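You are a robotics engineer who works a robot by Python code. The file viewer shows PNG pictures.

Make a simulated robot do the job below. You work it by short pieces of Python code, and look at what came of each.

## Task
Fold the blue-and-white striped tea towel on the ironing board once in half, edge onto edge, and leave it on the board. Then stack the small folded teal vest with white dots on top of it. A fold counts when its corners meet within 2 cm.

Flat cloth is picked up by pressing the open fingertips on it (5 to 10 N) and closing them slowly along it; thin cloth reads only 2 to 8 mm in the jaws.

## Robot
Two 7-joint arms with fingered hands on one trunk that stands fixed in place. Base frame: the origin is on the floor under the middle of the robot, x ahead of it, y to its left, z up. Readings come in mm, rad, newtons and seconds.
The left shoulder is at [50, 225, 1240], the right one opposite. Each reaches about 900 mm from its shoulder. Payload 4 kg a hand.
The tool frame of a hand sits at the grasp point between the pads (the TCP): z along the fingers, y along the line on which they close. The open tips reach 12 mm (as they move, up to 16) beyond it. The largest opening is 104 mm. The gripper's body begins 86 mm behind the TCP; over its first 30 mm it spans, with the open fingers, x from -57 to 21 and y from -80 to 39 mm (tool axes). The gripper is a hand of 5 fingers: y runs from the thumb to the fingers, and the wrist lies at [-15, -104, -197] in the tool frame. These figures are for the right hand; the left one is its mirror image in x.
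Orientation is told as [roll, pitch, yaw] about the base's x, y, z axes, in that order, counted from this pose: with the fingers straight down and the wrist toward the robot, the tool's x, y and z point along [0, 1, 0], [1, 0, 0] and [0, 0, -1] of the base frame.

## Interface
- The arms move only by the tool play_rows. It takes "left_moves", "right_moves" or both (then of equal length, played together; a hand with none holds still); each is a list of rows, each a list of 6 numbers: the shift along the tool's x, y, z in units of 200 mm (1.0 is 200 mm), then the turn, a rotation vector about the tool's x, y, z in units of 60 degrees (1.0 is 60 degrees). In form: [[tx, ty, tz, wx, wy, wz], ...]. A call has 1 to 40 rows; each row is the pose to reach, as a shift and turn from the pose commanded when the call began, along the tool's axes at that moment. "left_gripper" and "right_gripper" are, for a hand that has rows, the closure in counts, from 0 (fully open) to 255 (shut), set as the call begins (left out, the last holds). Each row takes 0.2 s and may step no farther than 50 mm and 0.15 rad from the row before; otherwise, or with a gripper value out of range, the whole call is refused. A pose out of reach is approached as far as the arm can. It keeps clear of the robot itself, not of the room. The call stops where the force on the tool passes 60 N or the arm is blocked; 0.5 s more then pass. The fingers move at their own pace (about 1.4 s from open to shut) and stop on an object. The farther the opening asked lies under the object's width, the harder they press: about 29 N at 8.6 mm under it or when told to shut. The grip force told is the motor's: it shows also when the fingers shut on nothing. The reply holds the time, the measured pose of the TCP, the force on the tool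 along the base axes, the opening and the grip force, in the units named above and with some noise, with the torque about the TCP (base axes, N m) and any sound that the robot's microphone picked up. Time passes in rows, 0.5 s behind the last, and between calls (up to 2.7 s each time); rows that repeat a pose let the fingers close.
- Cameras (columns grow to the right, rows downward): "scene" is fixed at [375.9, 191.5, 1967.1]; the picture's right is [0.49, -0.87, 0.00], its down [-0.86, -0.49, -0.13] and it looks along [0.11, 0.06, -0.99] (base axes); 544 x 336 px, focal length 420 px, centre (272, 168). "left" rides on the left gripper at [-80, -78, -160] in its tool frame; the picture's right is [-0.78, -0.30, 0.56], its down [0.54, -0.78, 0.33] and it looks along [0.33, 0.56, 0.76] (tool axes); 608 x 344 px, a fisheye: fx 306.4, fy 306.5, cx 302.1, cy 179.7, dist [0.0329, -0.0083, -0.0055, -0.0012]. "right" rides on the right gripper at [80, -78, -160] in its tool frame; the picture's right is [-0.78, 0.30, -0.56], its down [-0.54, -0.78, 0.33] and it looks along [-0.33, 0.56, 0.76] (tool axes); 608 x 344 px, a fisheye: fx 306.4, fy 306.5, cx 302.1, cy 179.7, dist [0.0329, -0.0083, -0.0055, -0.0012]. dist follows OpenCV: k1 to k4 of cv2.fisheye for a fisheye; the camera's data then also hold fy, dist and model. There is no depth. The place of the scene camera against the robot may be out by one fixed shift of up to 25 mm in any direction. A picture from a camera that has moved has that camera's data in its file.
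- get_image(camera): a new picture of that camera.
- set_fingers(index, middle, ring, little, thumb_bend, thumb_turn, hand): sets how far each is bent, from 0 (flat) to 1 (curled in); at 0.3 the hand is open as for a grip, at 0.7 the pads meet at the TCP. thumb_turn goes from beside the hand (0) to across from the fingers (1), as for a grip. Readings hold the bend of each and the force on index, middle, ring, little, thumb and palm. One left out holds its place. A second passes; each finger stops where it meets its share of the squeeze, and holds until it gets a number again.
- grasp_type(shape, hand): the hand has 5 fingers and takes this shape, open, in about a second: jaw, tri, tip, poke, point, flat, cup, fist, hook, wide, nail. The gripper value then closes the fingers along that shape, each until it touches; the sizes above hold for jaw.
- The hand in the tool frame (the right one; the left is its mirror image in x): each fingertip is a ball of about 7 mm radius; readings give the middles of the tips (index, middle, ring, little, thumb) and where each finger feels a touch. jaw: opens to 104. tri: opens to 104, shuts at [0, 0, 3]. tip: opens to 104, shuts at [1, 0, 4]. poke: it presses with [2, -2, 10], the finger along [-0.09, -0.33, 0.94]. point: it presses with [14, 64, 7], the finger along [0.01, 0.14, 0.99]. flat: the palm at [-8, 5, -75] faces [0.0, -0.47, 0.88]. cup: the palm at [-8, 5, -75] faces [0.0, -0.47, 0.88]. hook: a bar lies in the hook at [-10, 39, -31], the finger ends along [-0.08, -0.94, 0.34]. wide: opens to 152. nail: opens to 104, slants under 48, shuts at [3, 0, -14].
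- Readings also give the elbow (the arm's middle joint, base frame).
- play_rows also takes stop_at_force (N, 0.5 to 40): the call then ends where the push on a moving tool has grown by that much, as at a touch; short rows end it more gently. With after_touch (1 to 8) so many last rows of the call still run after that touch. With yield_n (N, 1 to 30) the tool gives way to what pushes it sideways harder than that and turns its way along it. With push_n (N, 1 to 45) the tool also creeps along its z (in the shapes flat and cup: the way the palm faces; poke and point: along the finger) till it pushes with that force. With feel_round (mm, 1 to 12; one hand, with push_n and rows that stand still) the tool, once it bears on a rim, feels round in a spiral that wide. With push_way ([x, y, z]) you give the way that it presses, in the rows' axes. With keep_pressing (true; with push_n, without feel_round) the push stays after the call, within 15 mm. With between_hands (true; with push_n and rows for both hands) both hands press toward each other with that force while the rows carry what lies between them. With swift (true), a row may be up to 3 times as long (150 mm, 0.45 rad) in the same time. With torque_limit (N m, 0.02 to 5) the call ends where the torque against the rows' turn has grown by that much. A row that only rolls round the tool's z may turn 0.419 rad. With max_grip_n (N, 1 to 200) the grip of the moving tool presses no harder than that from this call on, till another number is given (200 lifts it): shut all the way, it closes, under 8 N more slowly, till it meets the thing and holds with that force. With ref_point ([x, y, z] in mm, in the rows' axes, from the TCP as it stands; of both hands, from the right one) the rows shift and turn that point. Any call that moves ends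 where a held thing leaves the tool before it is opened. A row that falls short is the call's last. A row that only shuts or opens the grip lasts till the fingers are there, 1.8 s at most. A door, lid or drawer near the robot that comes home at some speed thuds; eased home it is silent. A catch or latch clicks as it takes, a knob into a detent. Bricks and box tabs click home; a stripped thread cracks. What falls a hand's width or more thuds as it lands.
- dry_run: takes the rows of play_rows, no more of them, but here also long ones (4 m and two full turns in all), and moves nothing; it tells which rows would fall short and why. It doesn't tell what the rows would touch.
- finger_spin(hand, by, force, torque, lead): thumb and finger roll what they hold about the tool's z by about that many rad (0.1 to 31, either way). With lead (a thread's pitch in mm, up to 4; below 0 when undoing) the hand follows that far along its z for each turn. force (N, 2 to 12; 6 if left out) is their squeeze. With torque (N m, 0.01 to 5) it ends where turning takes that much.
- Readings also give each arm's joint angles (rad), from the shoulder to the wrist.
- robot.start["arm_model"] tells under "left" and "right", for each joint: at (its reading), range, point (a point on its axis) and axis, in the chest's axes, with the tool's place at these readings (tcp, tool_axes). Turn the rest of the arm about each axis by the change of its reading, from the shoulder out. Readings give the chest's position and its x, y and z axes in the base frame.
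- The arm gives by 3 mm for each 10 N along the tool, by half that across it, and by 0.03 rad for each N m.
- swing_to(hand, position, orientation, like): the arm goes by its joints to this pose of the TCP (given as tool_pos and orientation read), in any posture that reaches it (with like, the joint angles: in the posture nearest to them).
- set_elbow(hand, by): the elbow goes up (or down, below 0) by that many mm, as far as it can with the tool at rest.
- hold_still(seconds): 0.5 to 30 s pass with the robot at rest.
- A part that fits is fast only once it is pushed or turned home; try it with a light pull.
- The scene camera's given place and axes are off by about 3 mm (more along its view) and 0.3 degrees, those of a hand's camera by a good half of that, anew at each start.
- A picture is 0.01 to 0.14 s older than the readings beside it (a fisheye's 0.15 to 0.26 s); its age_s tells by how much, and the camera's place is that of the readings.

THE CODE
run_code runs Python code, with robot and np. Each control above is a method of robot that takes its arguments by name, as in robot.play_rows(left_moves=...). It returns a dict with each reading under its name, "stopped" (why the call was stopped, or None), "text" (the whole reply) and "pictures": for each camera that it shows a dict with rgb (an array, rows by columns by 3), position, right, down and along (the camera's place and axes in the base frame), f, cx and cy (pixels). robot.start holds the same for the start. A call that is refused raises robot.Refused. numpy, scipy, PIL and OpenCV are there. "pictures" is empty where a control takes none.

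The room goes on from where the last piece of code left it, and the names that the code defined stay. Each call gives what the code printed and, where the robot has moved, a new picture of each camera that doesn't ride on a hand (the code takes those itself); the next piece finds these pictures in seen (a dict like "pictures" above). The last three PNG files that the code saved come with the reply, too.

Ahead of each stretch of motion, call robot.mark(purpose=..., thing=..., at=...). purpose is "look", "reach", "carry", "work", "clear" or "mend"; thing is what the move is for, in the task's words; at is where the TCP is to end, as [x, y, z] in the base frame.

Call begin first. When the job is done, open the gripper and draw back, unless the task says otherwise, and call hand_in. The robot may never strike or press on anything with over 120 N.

Request:
begin()

```text
The code runs in /workdir/runs/start0.
t: 0.0
left_tool_pos: [427.9, 473.2, 1093.6]
left_orientation: [0.0, 0.001, 0.366]
left_wrist_force: [1.1, 0.1, -0.5]
left_ft_torque: [-0.02, -0.01, 0.01]
left_width: 103.5
left_finger_force: 0.0
left_shape: jaw
left_bend: [0.3, 0.3, 0.3, 0.3, 0.3, 0.97]
left_finger forces: [0.0, 0.0, 0.1, 0.0, 0.0, 0.0]
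left_fingertips: [[-5.8, 57.5, 2.5], [11.4, 58.8, 4.2], [28.2, 59.5, 0.0], [43.1, 57.4, -18.0], [-0.2, -59.0, 2.0]]
left_joint angles: [-0.133, 1.253, 0.524, 2.147, 1.042, -1.58, 0.702]
left_elbow: [54.7, 560.0, 1140.4]
right_tool_pos: [565.6, 0.1, 1115.6]
right_orientation: [-0.001, 0.0, 0.367]
right_wrist_force: [-0.2, 0.4, 0.1]
right_ft_torque: [-0.01, 0.01, -0.01]
right_width: 103.9
right_finger_force: 0.1
right_shape: jaw
right_bend: [0.3, 0.3, 0.3, 0.3, 0.3, 0.97]
right_finger forces: [0.1, 0.0, 0.0, 0.0, 0.0, 0.0]
right_fingertips: [[6.4, 57.5, 2.5], [-10.5, 58.8, 4.0], [-27.8, 58.6, -0.2], [-43.4, 57.2, -18.9], [0.3, -58.5, 2.6]]
right_joint angles: [1.333, 0.365, -1.059, 1.759, 0.909, -1.597, 0.808]
right_elbow: [374.8, -333.1, 1171.5]
chest position: [1.0, -0.7, 1239.0]
chest axes: [[1.0, 0.0, 0.0], [0.0, 1.0, 0.0], [0.0, 0.0, 1.0]]
at 0 s; pictures: scene
```

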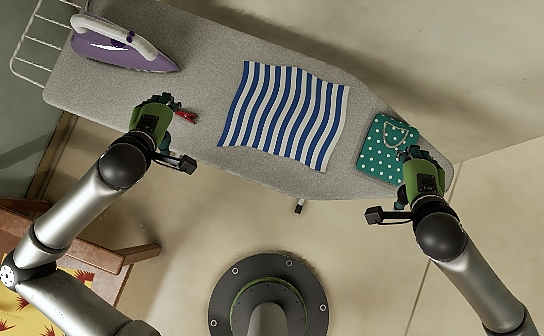

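```python
from PIL import Image
import cv2, json
print(robot.start.keys())
print(robot.start['arm_model'])
P={}
for c in ['scene','left','right']:
    r=robot.get_image(camera=c)
    P[c]=r['pictures'][c]
    print(c,{k:v for k,v in P[c].items() if k!='rgb'})
    im=Image.fromarray(P[c]['rgb'])
    im.resize((im.width*3 if c=='scene' else im.width*2,im.height*3 if c=='scene' else im.height*2),Image.LANCZOS).save(f'{c}.png')
```

```text
dict_keys(['stopped', 'text', 't', 'left_tool_pos', 'left_orientation', 'left_wrist_force', 'left_ft_torque', 'left_width', 'left_finger_force', 'left_shape', 'left_bend', 'left_finger forces', 'left_fingertips', 'left_joint angles', 'left_elbow', 'right_tool_pos', 'right_orientation', 'right_wrist_force', 'right_ft_torque', 'right_width', 'right_finger_force', 'right_shape', 'right_bend', 'right_finger forces', 'right_fingertips', 'right_joint angles', 'right_elbow', 'chest position', 'chest axes', 'pictures', 'arm_model'])
{'left': {'at': [-0.13299, 1.25384, 0.52342, 2.14623, 1.04214, -1.57987, 0.7018], 'range': [[-1.15192, 2.96706], [-0.40143, 2.56563], [-2.56563, 2.56563], [0.03491, 2.51327], [-2.86234, 2.86234], [-2.00713, 2.00713], [-3.00197, 3.00197]], 'point': [[50.0, 155.0, 0.0], [50.0, 225.0, 0.0], [45.7, 324.8, -32.4], [54.0, 560.7, -101.0], [147.3, 537.5, -53.0], [325.8, 450.8, 51.7], [356.7, 462.6, 7.8]], 'axis': [[0.0, -1.0, 0.0], [0.9912, 0.0, -0.1326], [0.0413, -0.9502, 0.3089], [0.3863, -0.2699, -0.882], [-0.7955, 0.3865, -0.4667], [-0.2083, -0.8977, -0.3884], [-0.5617, -0.2153, 0.7988]], 'slides': [False, False, False, False, False, False, False], 'tcp': [428.7, 474.1, -145.6], 'tool_axes': [[-0.3578, 0.9338, 0.0], [0.9338, 0.3578, -0.0003], [-0.0003, -0.0001, -1.0]]}, 'right': {'at': [1.33308, 0.36565, -1.05907, 1.75982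, 0.90949, -1.5975, 0.80861], 'range': [[-1.15192, 2.96706], [-0.40143, 2.56563], [-2.56563, 2.56563], [0.03491, 2.51327], [-2.86234, 2.86234], [-2.00713, 2.00713], [-3.00197, 3.00197]], 'point': [[50.0, -155.0, 0.0], [50.0, -225.0, 0.0], [145.3, -262.5, -23.1], [376.1, -333.8, -68.9], [420.8, -246.2, -25.6], [474.7, -51.7, 72.4], [505.6, -39.8, 28.5]], 'axis': [[0.0, -1.0, 0.0], [-0.2354, 0.0, -0.9719], [0.9077, -0.3575, -0.2199], [0.0351, -0.4573, 0.8886], [0.2402, 0.867, 0.4367], [0.7872, -0.4372, 0.435], [0.5614, 0.2161, -0.7989]], 'slides': [False, False, False, False, False, False, False], 'tcp': [566.7, -0.2, -124.9], 'tool_axes': [[-0.3589, 0.9334, 0.0002], [0.9334, 0.3589, -0.0004], [-0.0004, 0.0001, -1.0]]}}
scene {'position': array([ 375.9,  191.5, 1967.1]), 'right': array([ 0.4898, -0.8718,  0.    ]), 'down': array([-0.8648, -0.4859, -0.1265]), 'along': array([ 0.1103,  0.0619, -0.992 ]), 'f': 419.6, 'cx': 272.0, 'cy': 168.0, 'age_s': 0.029}
left {'position': array([ 384.9,  371. , 1253.9]), 'right': array([ 0.0024, -0.831 , -0.5563]), 'down': array([-0.9179,  0.2189, -0.331 ]), 'along': array([ 0.3968,  0.5114, -0.7622]), 'f': 306.4, 'cx': 302.1, 'cy': 179.7, 'fy': 306.5, 'dist': array([ 0.0329, -0.0083, -0.0055, -0.0012]), 'model': 'fisheye', 'age_s': 0.181}
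right {'position': array([ 466.2,   48.1, 1275.5]), 'right': array([ 0.5567, -0.6172,  0.556 ]), 'down': array([-0.5326, -0.7789, -0.3313]), 'along': array([ 0.6375, -0.1117, -0.7623]), 'f': 306.4, 'cx': 302.1, 'cy': 179.7, 'fy': 306.5, 'dist': array([ 0.0329, -0.0083, -0.0055, -0.0012]), 'model': 'fisheye', 'age_s': 0.206}
at 0 s; pictures: scene.png, left.png, right.png
```

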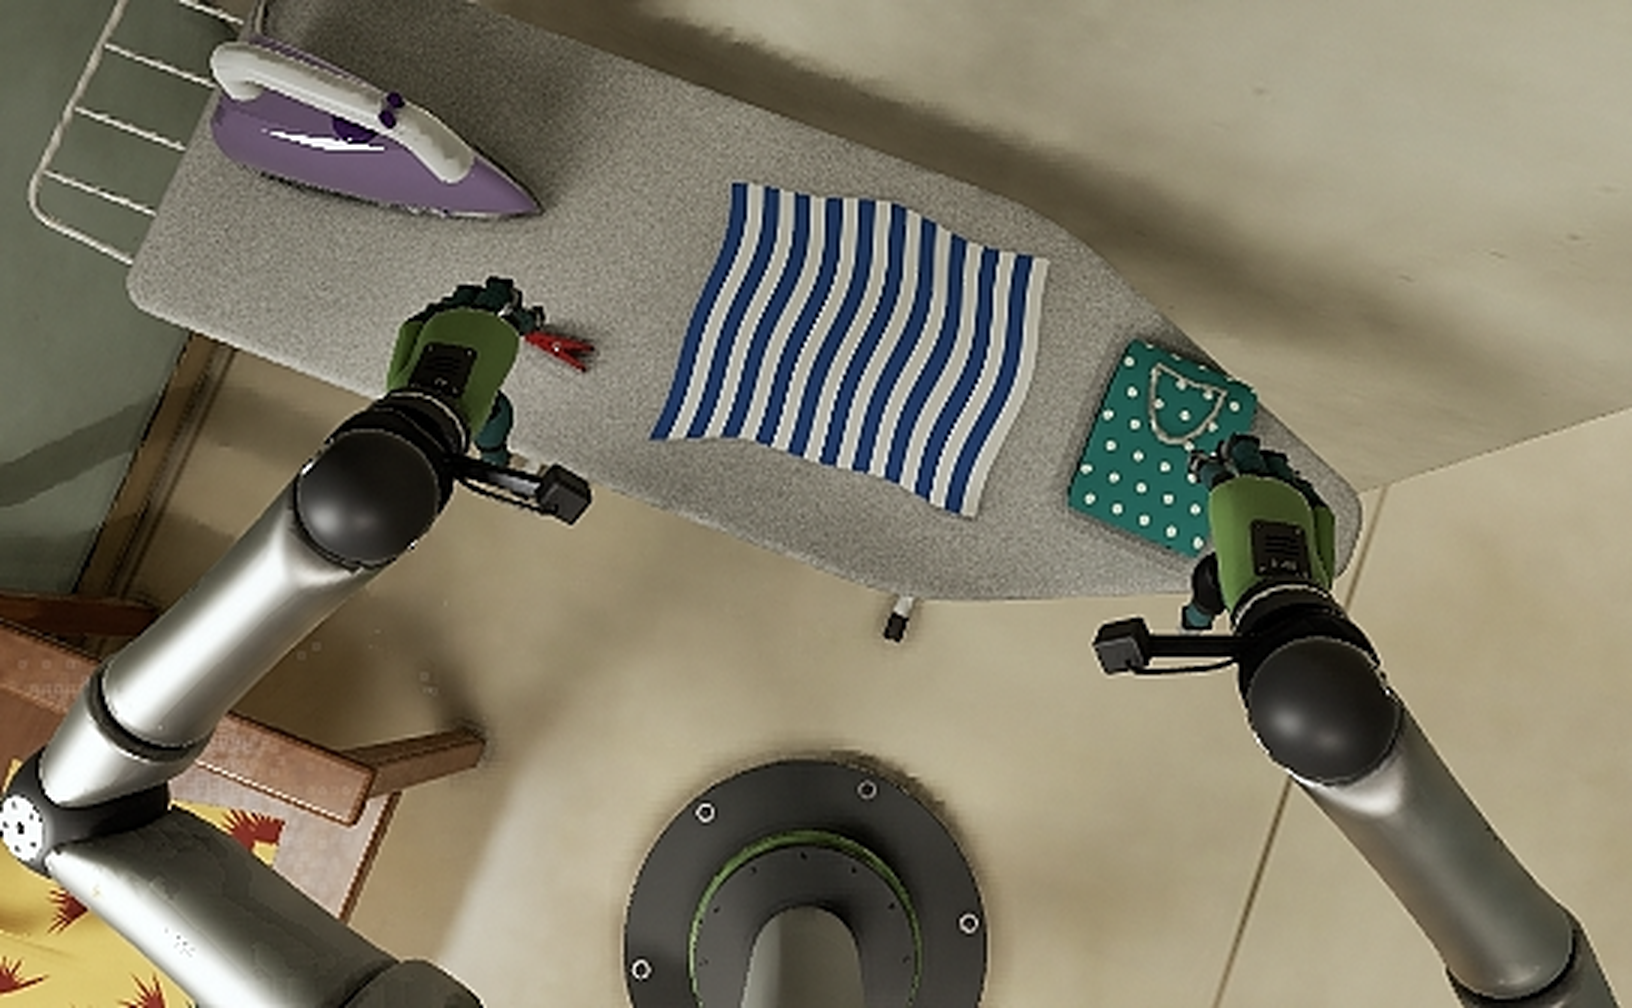

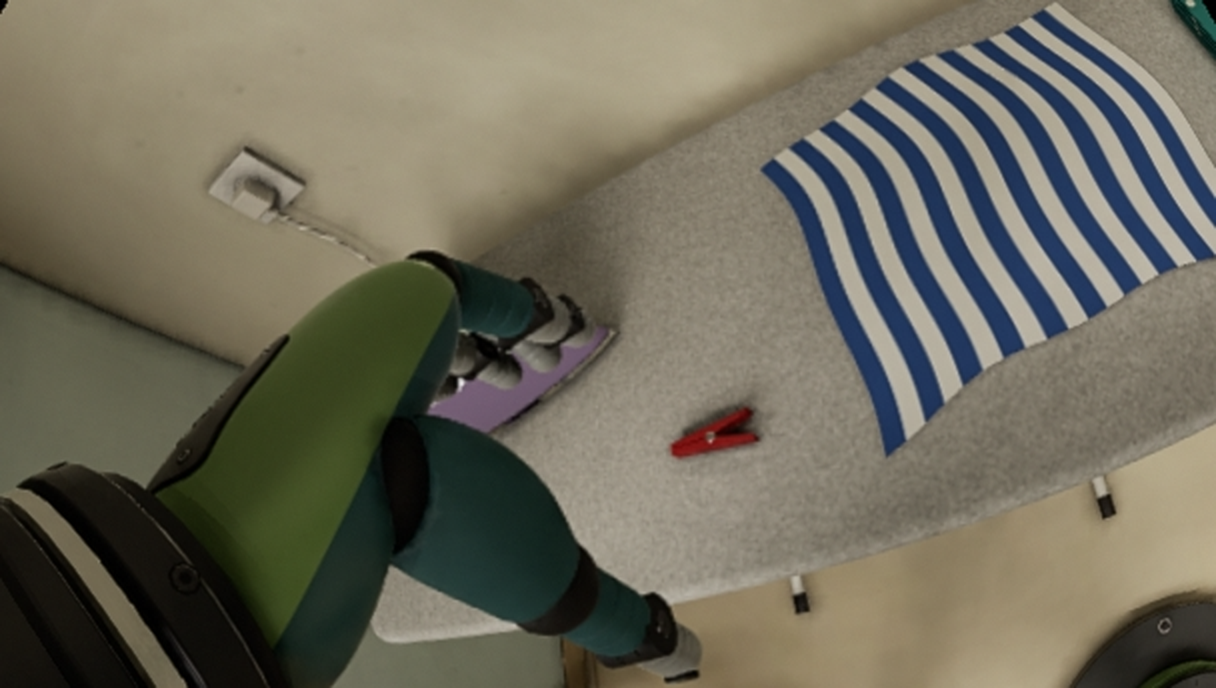

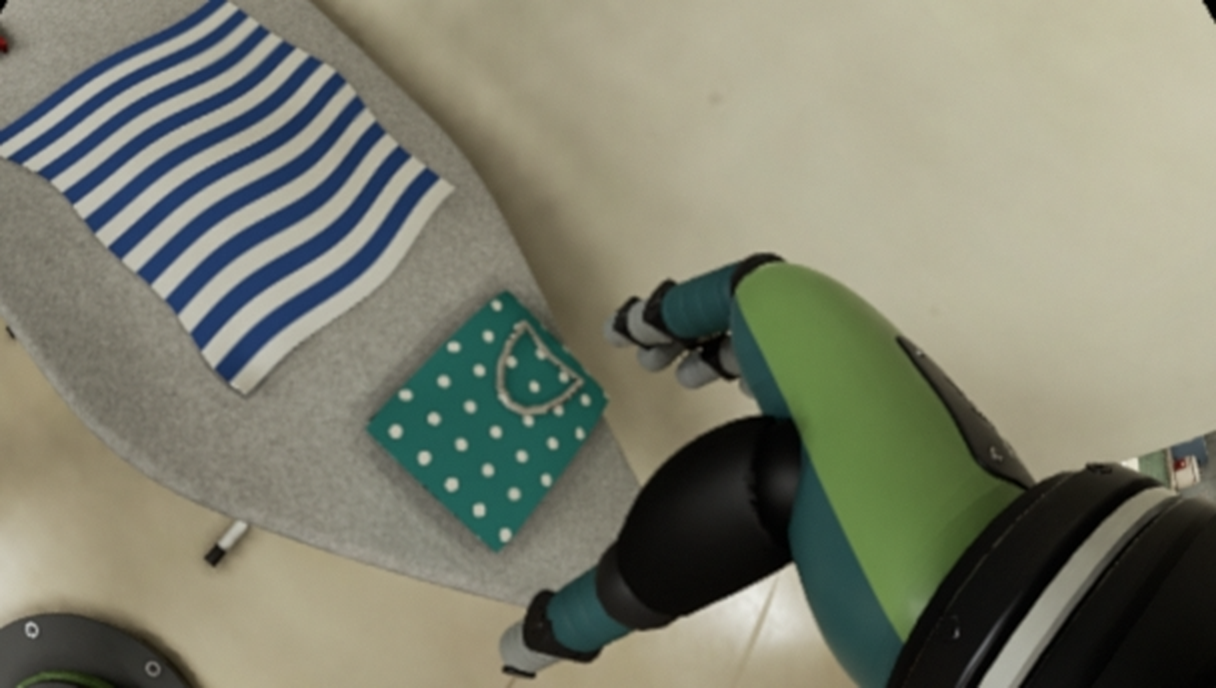

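```python
def ray(p,u,v):
    if p.get('model')=='fisheye':
        K=np.array([[p['f'],0,p['cx']],[0,p['fy'],p['cy']],[0,0,1]])
        x=(u-p['cx'])/p['f']; y=(v-p['cy'])/p['fy']
        td=np.hypot(x,y); t=td; k=p['dist']
        for i in range(30):
            t=td/(1+k[0]*t**2+k[1]*t**4+k[2]*t**6+k[3]*t**8)
        s=np.sin(t)/max(td,1e-9)
        d=np.array([x*s,y*s,np.cos(t)])
    else:
        d=np.array([(u-p['cx'])/p['f'],(v-p['cy'])/p['f'],1])
    w=d[0]*np.array(p['right'])+d[1]*np.array(p['down'])+d[2]*np.array(p['along'])
    return np.array(p['position'],float),w/np.linalg.norm(w)
def onz(p,u,v,z):
    o,d=ray(p,u,v); return o+d*(z-o[2])/d[2]
def proj(p,X):
    q=np.array(X,float)-p['position']
    x,y,z=q@p['right'],q@p['down'],q@p['along']
    if p.get('model')=='fisheye':
        r=np.hypot(x,y); t=np.arctan2(r,z); k=p['dist']
        td=t*(1+k[0]*t**2+k[1]*t**4+k[2]*t**6+k[3]*t**8)
        return np.array([p['cx']+p['f']*td*x/r,p['cy']+p['fy']*td*y/r])
    return np.array([p['cx']+p['f']*x/z,p['cy']+p['f']*y/z])
def tri(rs):
    A=np.zeros((3,3));b=np.zeros(3)
    for o,d in rs:
        M=np.eye(3)-np.outer(d,d);A+=M;b+=M@o
    X=np.linalg.solve(A,b)
    return X,[round(float(np.linalg.norm(np.cross(X-o,d))),1) for o,d in rs]
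def crop(p,x0,y0,x1,y1,s,name):
    im=Image.fromarray(p['rgb']).crop((x0,y0,x1,y1))
    im.resize(((x1-x0)*s,(y1-y0)*s),Image.BICUBIC).save(name)
def avg(c,n=6):
    ps=[robot.get_image(camera=c)['pictures'][c] for i in range(n)]
    p=dict(ps[-1]); p['rgb']=np.mean([q['rgb'] for q in ps],0).round().astype(np.uint8)
    for k in ['position','right','down','along']: p[k]=np.mean([q[k] for q in ps],0)
    return p
P0={c:avg(c) for c in ['scene','left','right']}
crop(P0['scene'],200,40,440,200,6,'a.png')
crop(P0['left'],320,0,608,240,5,'b.png')
crop(P0['right'],0,0,320,290,4,'c.png')
```

```text
at 0 s; pictures: a.png, b.png, c.png
```

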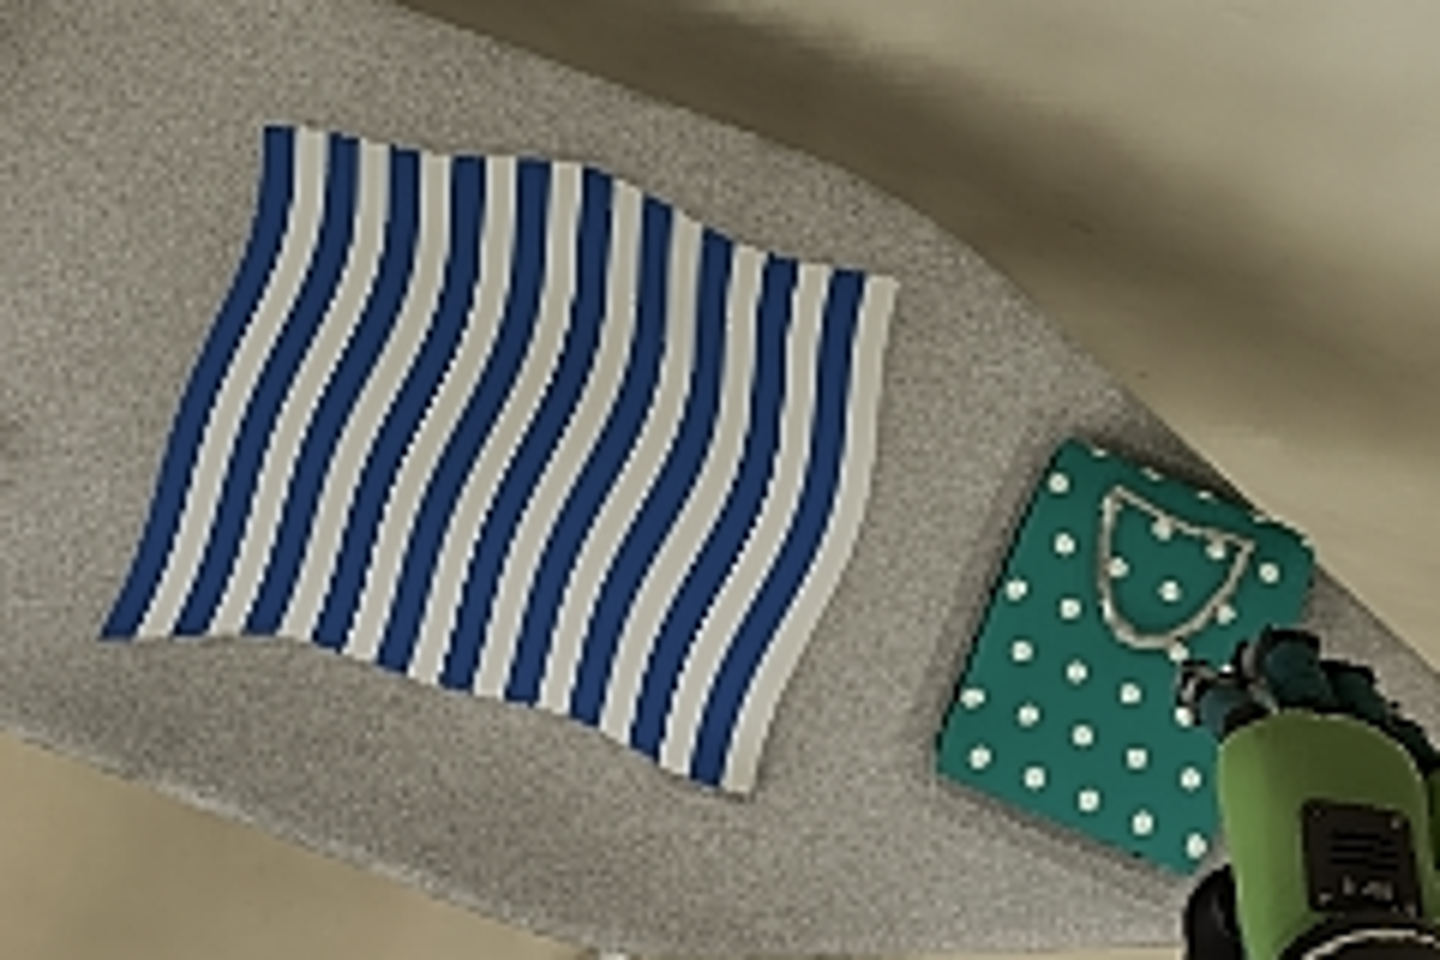

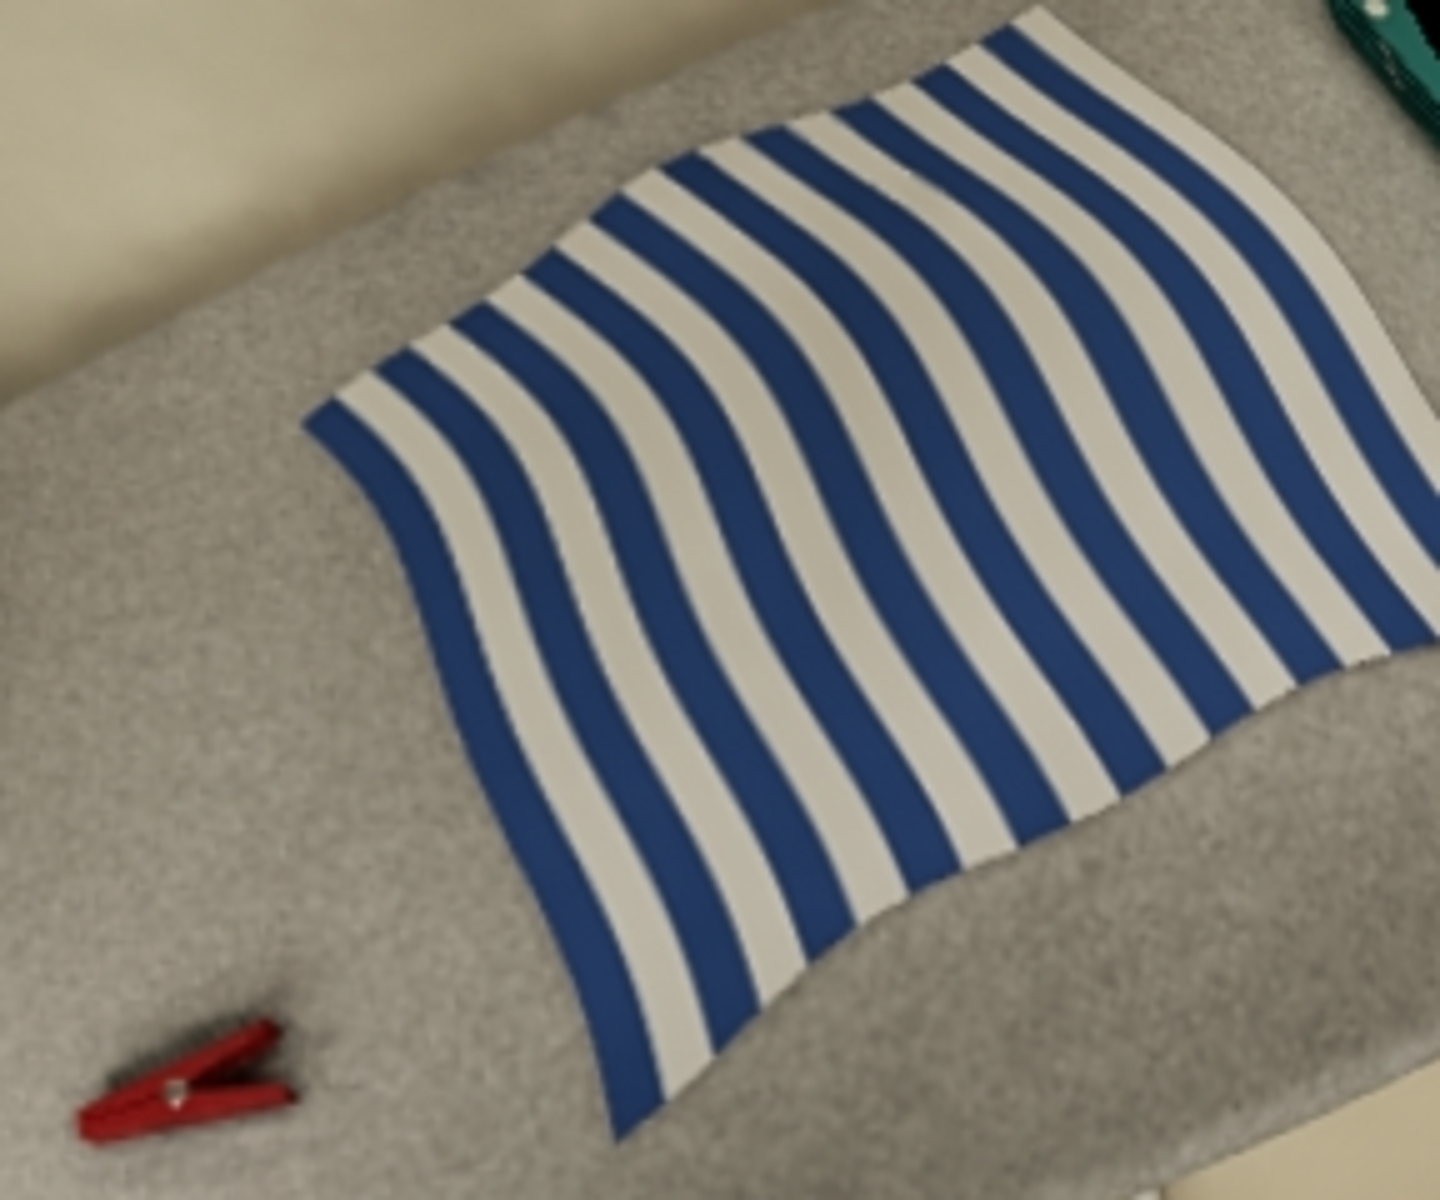

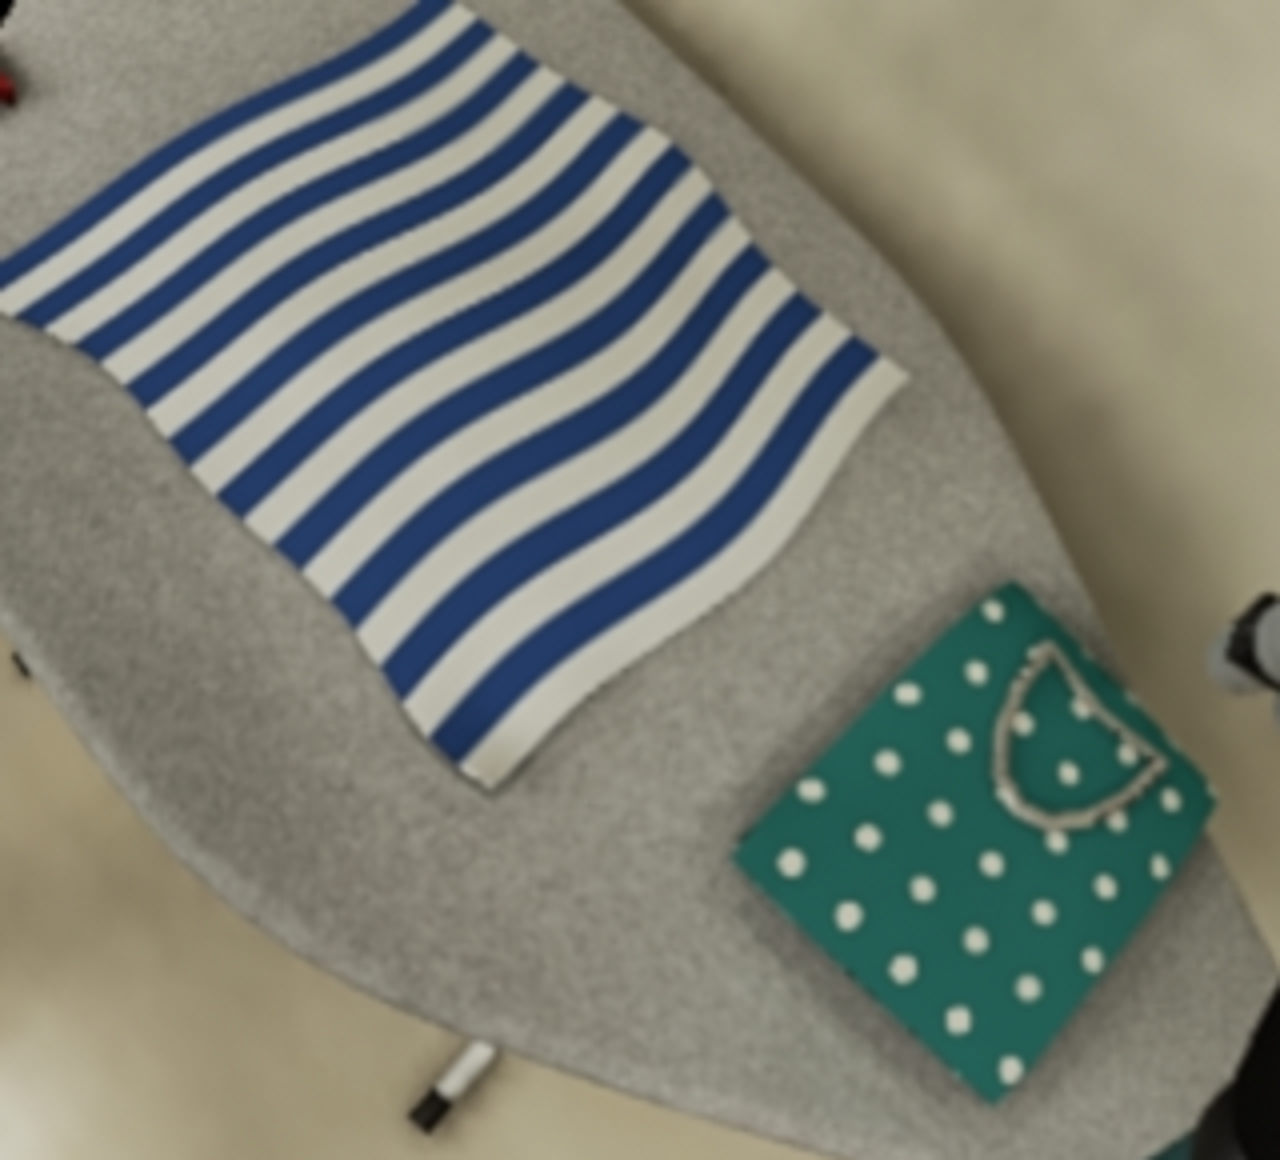

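```python
S=lambda x,y:(200+x/6-.5,40+y/6-.5)
L=lambda x,y:(320+x/5-.5,y/5-.5)
R=lambda x,y:(x/4-.5,y/4-.5)
pts={'FL':dict(scene=S(265,126),left=L(303,425)),
'FR':dict(scene=S(898,280),left=L(1042,5),right=R(909,376)),
'NL':dict(scene=S(98,640),left=L(617,1144)),
'NR':dict(scene=S(750,795),right=R(492,790)),
'f1':dict(scene=S(296,126),left=L(334,398),right=R(455,2)),
'f19':dict(scene=S(866,273),left=L(1014,24),right=R(880,354)),
'f10':dict(scene=S(584,166),left=L(661,168),right=R(672,142)),
'n2':dict(scene=S(172,636),left=L(716,1054),right=R(15,316)),
'n4':dict(scene=S(243,634),left=L(808,965),right=R(77,346)),
'n10':dict(scene=S(437,685),left=L(1120,797),right=R(216,494)),
'vNL':dict(scene=S(936,771),right=R(733,857)),
'vFL':dict(scene=S(1070,438),right=R(1013,580)),
'vFR':dict(scene=S(1315,548),right=R(1217,797)),
'd1':dict(scene=S(980,757),right=R(791,863)),
'd2':dict(scene=S(1196,846),right=R(1011,1070)),
'd3':dict(scene=S(1059,483),right=R(993,611)),
'd4':dict(scene=S(1269,572),right=R(1171,799)),
'd5':dict(scene=S(1076,671),right=R(940,813)),
}
for k,v in pts.items():
    s=k+' all '+str(tri([ray(P0[c],*v[c]) for c in v]))
    if len(v)==3: s+=' LR '+str(tri([ray(P0[c],*v[c]) for c in ['left','right']]))
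    print(s)
from scipy.optimize import least_squares
def res(x):
    ps=dict(P0['scene']);ps['position']=ps['position']+x
    Q=dict(P0);Q['scene']=ps
    out=[]
    for k,v in pts.items():
        X,_=tri([ray(Q[c],*v[c]) for c in v])
        for c in v: out+=list(proj(Q[c],X)-v[c])
    return np.r_[out,x/30]
sol=least_squares(res,np.zeros(3));print(sol.x,np.std(sol.fun))
SH=sol.x
def fix(p):
    p=dict(p);p['position']=np.array(p['position'])+SH;return p
Q=dict(P0);Q['scene']=fix(P0['scene'])
X3={}
for k,v in pts.items():
    X3[k],e=tri([ray(Q[c],*v[c]) for c in v]);print(k,X3[k].round(1),e)
```

```text
FL all (array([717.34783509, 473.23453357, 870.71910575]), [1.5, 1.5])
FR all (array([790.37442411, 185.38128314, 877.28960981]), [2.3, 1.9, 2.7]) LR (array([788.43344745, 184.37403339, 878.58241304]), [1.9, 1.9])
NL all (array([478.43221226, 424.95058094, 832.93300967]), [1.4, 1.4])
NR all (array([553.89107965, 134.60582278, 867.15044761]), [2.9, 2.9])
f1 all (array([721.20572189, 460.74750883, 872.85773028]), [2.9, 1.5, 3.0]) LR (array([719.3125914 , 461.19466921, 873.72525176]), [1.8, 1.8])
f19 all (array([785.46851424, 199.54099973, 877.41884976]), [2.6, 1.9, 2.7]) LR (array([782.34217351, 198.58701424, 879.55848545]), [1.6, 1.6])
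f10 all (array([767.2967601 , 335.38758875, 877.38689632]), [1.8, 1.2, 2.8]) LR (array([764.25680435, 334.63623104, 879.52549009]), [1.6, 1.6])
n2 all (array([488.18341797, 390.57772209, 873.26757315]), [4.8, 1.9, 3.0]) LR (array([485.62223533, 390.58979914, 873.78915497]), [0.5, 0.5])
n4 all (array([505.60214782, 363.88575829, 871.26876354]), [3.8, 1.4, 2.4]) LR (array([503.50394861, 363.75828233, 872.01811804]), [0.4, 0.4])
n10 all (array([527.24450163, 276.14228059, 874.5393482 ]), [4.0, 1.6, 2.7]) LR (array([525.01875885, 275.21314755, 875.70796578]), [0.6, 0.6])
vNL all (array([606.68901364,  67.74272157, 861.34961341]), [1.0, 1.0])
vFL all (array([765.62574207,  86.8606615 , 875.12449057]), [0.3, 0.3])
vFR all (array([772.14790748, -31.91850149, 882.2089946 ]), [2.4, 2.4])
d1 all (array([622.28584509,  53.45748814, 860.33103104]), [0.7, 0.7])
d2 all (array([632.45400368, -50.41605737, 866.86692687]), [3.1, 3.1])
d3 all (array([743.38576131,  81.54091464, 881.37018188]), [0.5, 0.5])
d4 all (array([752.44866793, -18.89144168, 883.16603004]), [2.3, 2.3])
d5 all (array([675.81991966,  34.21304949, 869.45729672]), [0.8, 0.8])
[-8.27591685 -1.9703728  13.28772422] 0.36140978664759016
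FL [710.8 471.9 878.5] [0.7, 0.7]
FR [788.  184.7 878.9] [0.6, 1.9, 2.0]
NL [468.4 418.4 874.6] [0.1, 0.1]
NR [548.4 132.2 880.2] [0.1, 0.1]
f1 [718.9 460.5 874.2] [0.6, 1.9, 1.7]
f19 [783.1 198.9 879. ] [0.8, 1.4, 1.9]
f10 [764.8 334.9 879.1] [0.4, 1.5, 1.8]
n2 [485.8 390.6 873.7] [0.3, 0.4, 0.7]
n4 [503.2 363.7 872.1] [0.6, 0.6, 0.2]
n10 [524.8 275.7 875.7] [0.9, 0.9, 0.8]
vNL [595.9  66.9 890.8] [0.1, 0.1]
vFL [757.9  85.2 886. ] [1.0, 1.0]
vFR [765.2 -32.3 891.6] [0.1, 0.1]
d1 [610.4  53.3 891.1] [0.3, 0.3]
d2 [621.6 -46.8 892.8] [0.3, 0.3]
d3 [735.2  80.  893.6] [0.1, 0.1]
d4 [744.7 -19.1 894.4] [0.2, 0.2]
d5 [664.7  34.3 891.7] [0.0, 0.0]
at 0 s; pictures: none, as the robot has not moved
```

```python
def projN(p,X):
    q=X-p['position']
    x,y,z=q@p['right'],q@p['down'],q@p['along']
    if p.get('model')=='fisheye':
        r=np.hypot(x,y)+1e-9; t=np.arctan2(r,z); k=p['dist']
        td=t*(1+k[0]*t**2+k[1]*t**4+k[2]*t**6+k[3]*t**8)
        return p['cx']+p['f']*td*x/r,p['cy']+p['fy']*td*y/r
    return p['cx']+p['f']*x/z,p['cy']+p['f']*y/z
def ortho(p,z,name,x0=350,x1=900,y0=-150,y1=650,s=2,marks=[]):
    xs=x1-(np.arange(int((x1-x0)*s))+.5)/s; ys=y1-(np.arange(int((y1-y0)*s))+.5)/s
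    X,Y=np.meshgrid(xs,ys,indexing='ij')
    u,v=projN(p,np.stack([X,Y,np.full_like(X,z)],-1))
    im=cv2.remap(p['rgb'],u.astype(np.float32),v.astype(np.float32),cv2.INTER_CUBIC).copy()
    raw=im.copy()
    for x in range((x0//50+1)*50,x1,50):
        r=int((x1-x)*s);cv2.line(im,(0,r),(im.shape[1],r),(255,255,0),1);cv2.putText(im,str(x),(2,r-2),0,.5,(255,0,0),1)
    for y in range((y0//50+1)*50,y1,50):
        c=int((y1-y)*s);cv2.line(im,(c,0),(c,im.shape[0]),(255,255,0),1);cv2.putText(im,str(y),(c+2,14),0,.5,(255,0,0),1)
    im=cv2.addWeighted(im,.6,raw,.4,0)
    for m in marks:
        cv2.circle(im,(int((y1-m[1])*s),int((x1-m[0])*s)),4,(255,0,0),-1)
    if name: Image.fromarray(im).save(name)
    return raw
for c,n in zip(Q,'abc'): ortho(Q[c],877,n+'.png')
ZB=877
for k in ['FL','FR','NL','NR']:
    print(k,[ (c,onz(Q[c],*pts[k][c],ZB).round(1)) for c in pts[k]])
```

```text
FL [('scene', array([711.2, 471.5, 877. ])), ('left', array([712.2, 473.1, 877. ]))]
FR [('scene', array([788.6, 185.3, 877. ])), ('left', array([792.9, 183.4, 877. ])), ('right', array([787.3, 184. , 877. ]))]
NL [('scene', array([468.1, 417.8, 877. ])), ('left', array([467.9, 418.2, 877. ]))]
NR [('scene', array([549.1, 132. , 877. ])), ('right', array([548.9, 132.9, 877. ]))]
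at 0 s; pictures: a.png, b.png, c.png
```

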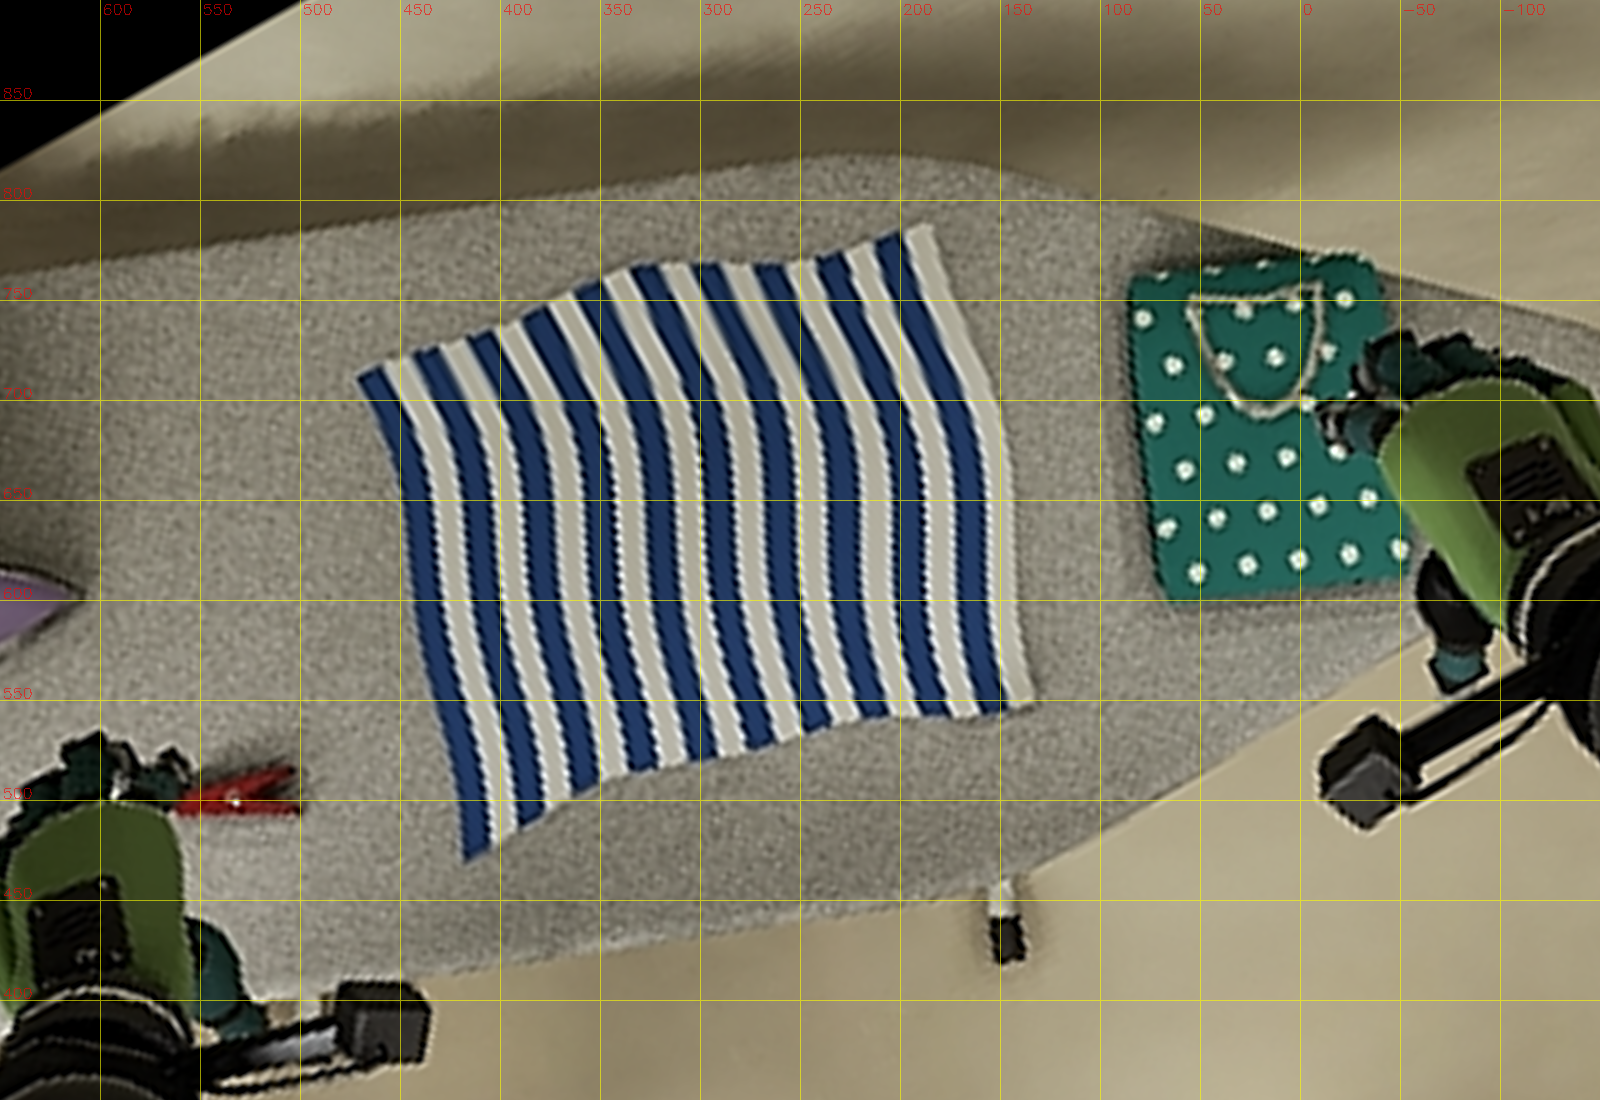

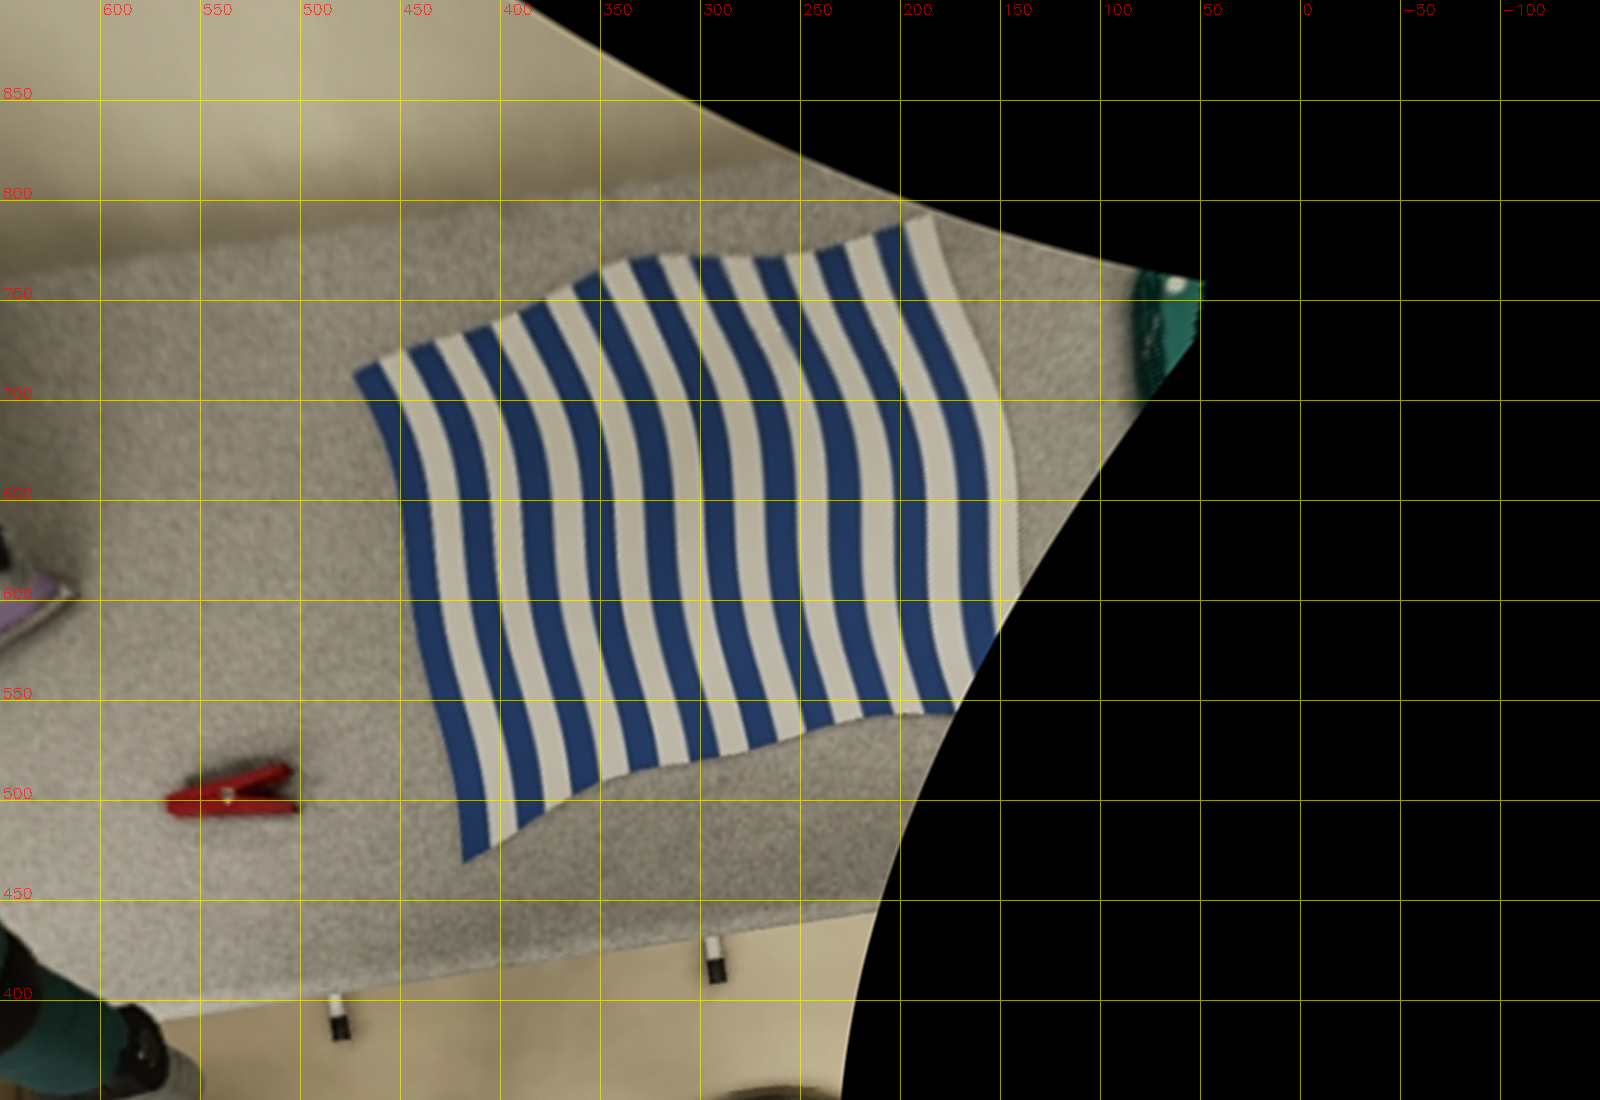

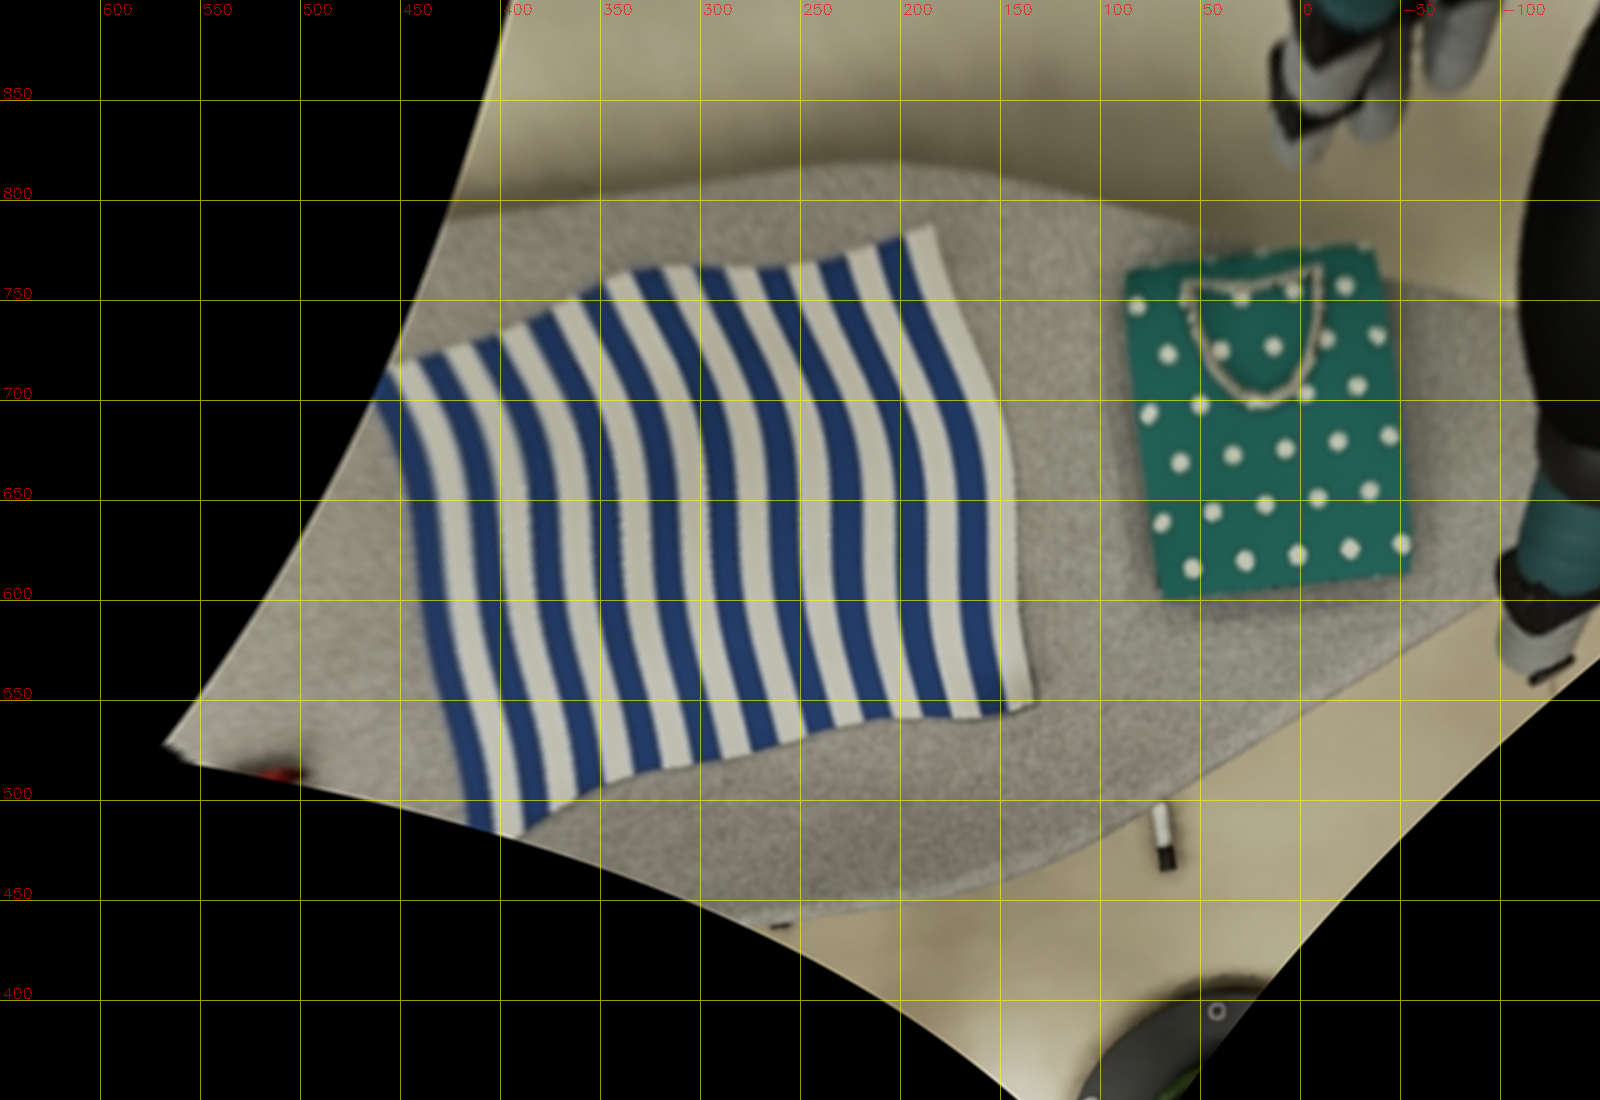

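```python
from scipy.spatial.transform import Rotation as Ro, Slerp
from scipy import ndimage as ndi
for uv in [(1370/3,492/3),(1630/3,408/3)]: print('wall foot',onz(Q['scene'],*uv,0).round())
for uv in [(2/2,263/2),(240/2,365/2)]: print('wall foot L',onz(Q['left'],*uv,0).round())
pl=avg('left',12)
raw=ortho(pl,877,None,x0=450,x1=800,y0=150,y1=500,s=4).astype(float)
g=ndi.gaussian_filter(raw[...,0],1)
import PIL.ImageDraw as D
img=Image.new('RGB',(1400,900),'white');d=D.Draw(img)
for j,y0 in enumerate([434,419,404,389,373,358,343,328]):
    r0=int((800-650)*4);c=(500-y0)*4
    def track(rs,c):
        out=[]
        for r in rs:
            w=np.arange(int(c)-14,int(c)+15);gr=np.gradient(g[r])[w]**2
            c=(w*gr).sum()/gr.sum();out.append((800-(r+.5)/4,500-(c+.5)/4))
        return out
    a=np.array(track(range(r0,int((800-725)*4),-1),c)[::-1]+track(range(r0+1,int((800-505)*4)),c))
    sl=ndi.gaussian_filter1d(a[:,1],7,order=1)*-4
    d.line([((x-480)*5,100+j*95-s*300) for (x,_),s in zip(a,sl)],fill='black')
for x in range(480,760,20): d.line([((x-480)*5,0),((x-480)*5,900)],fill=(220,220,255)); d.text(((x-480)*5,0),str(x),fill='red')
img.save('a.png')
ortho(pl,877,'b.png',x0=440,x1=780,y0=320,y1=520,s=4)
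```

```text
wall foot [1035. -444.    0.]
wall foot [1361. -747.    0.]
wall foot L [ -5481. -15799.      0.]
wall foot L [1611. 3766.    0.]
at 0 s; pictures: a.png, b.png
```

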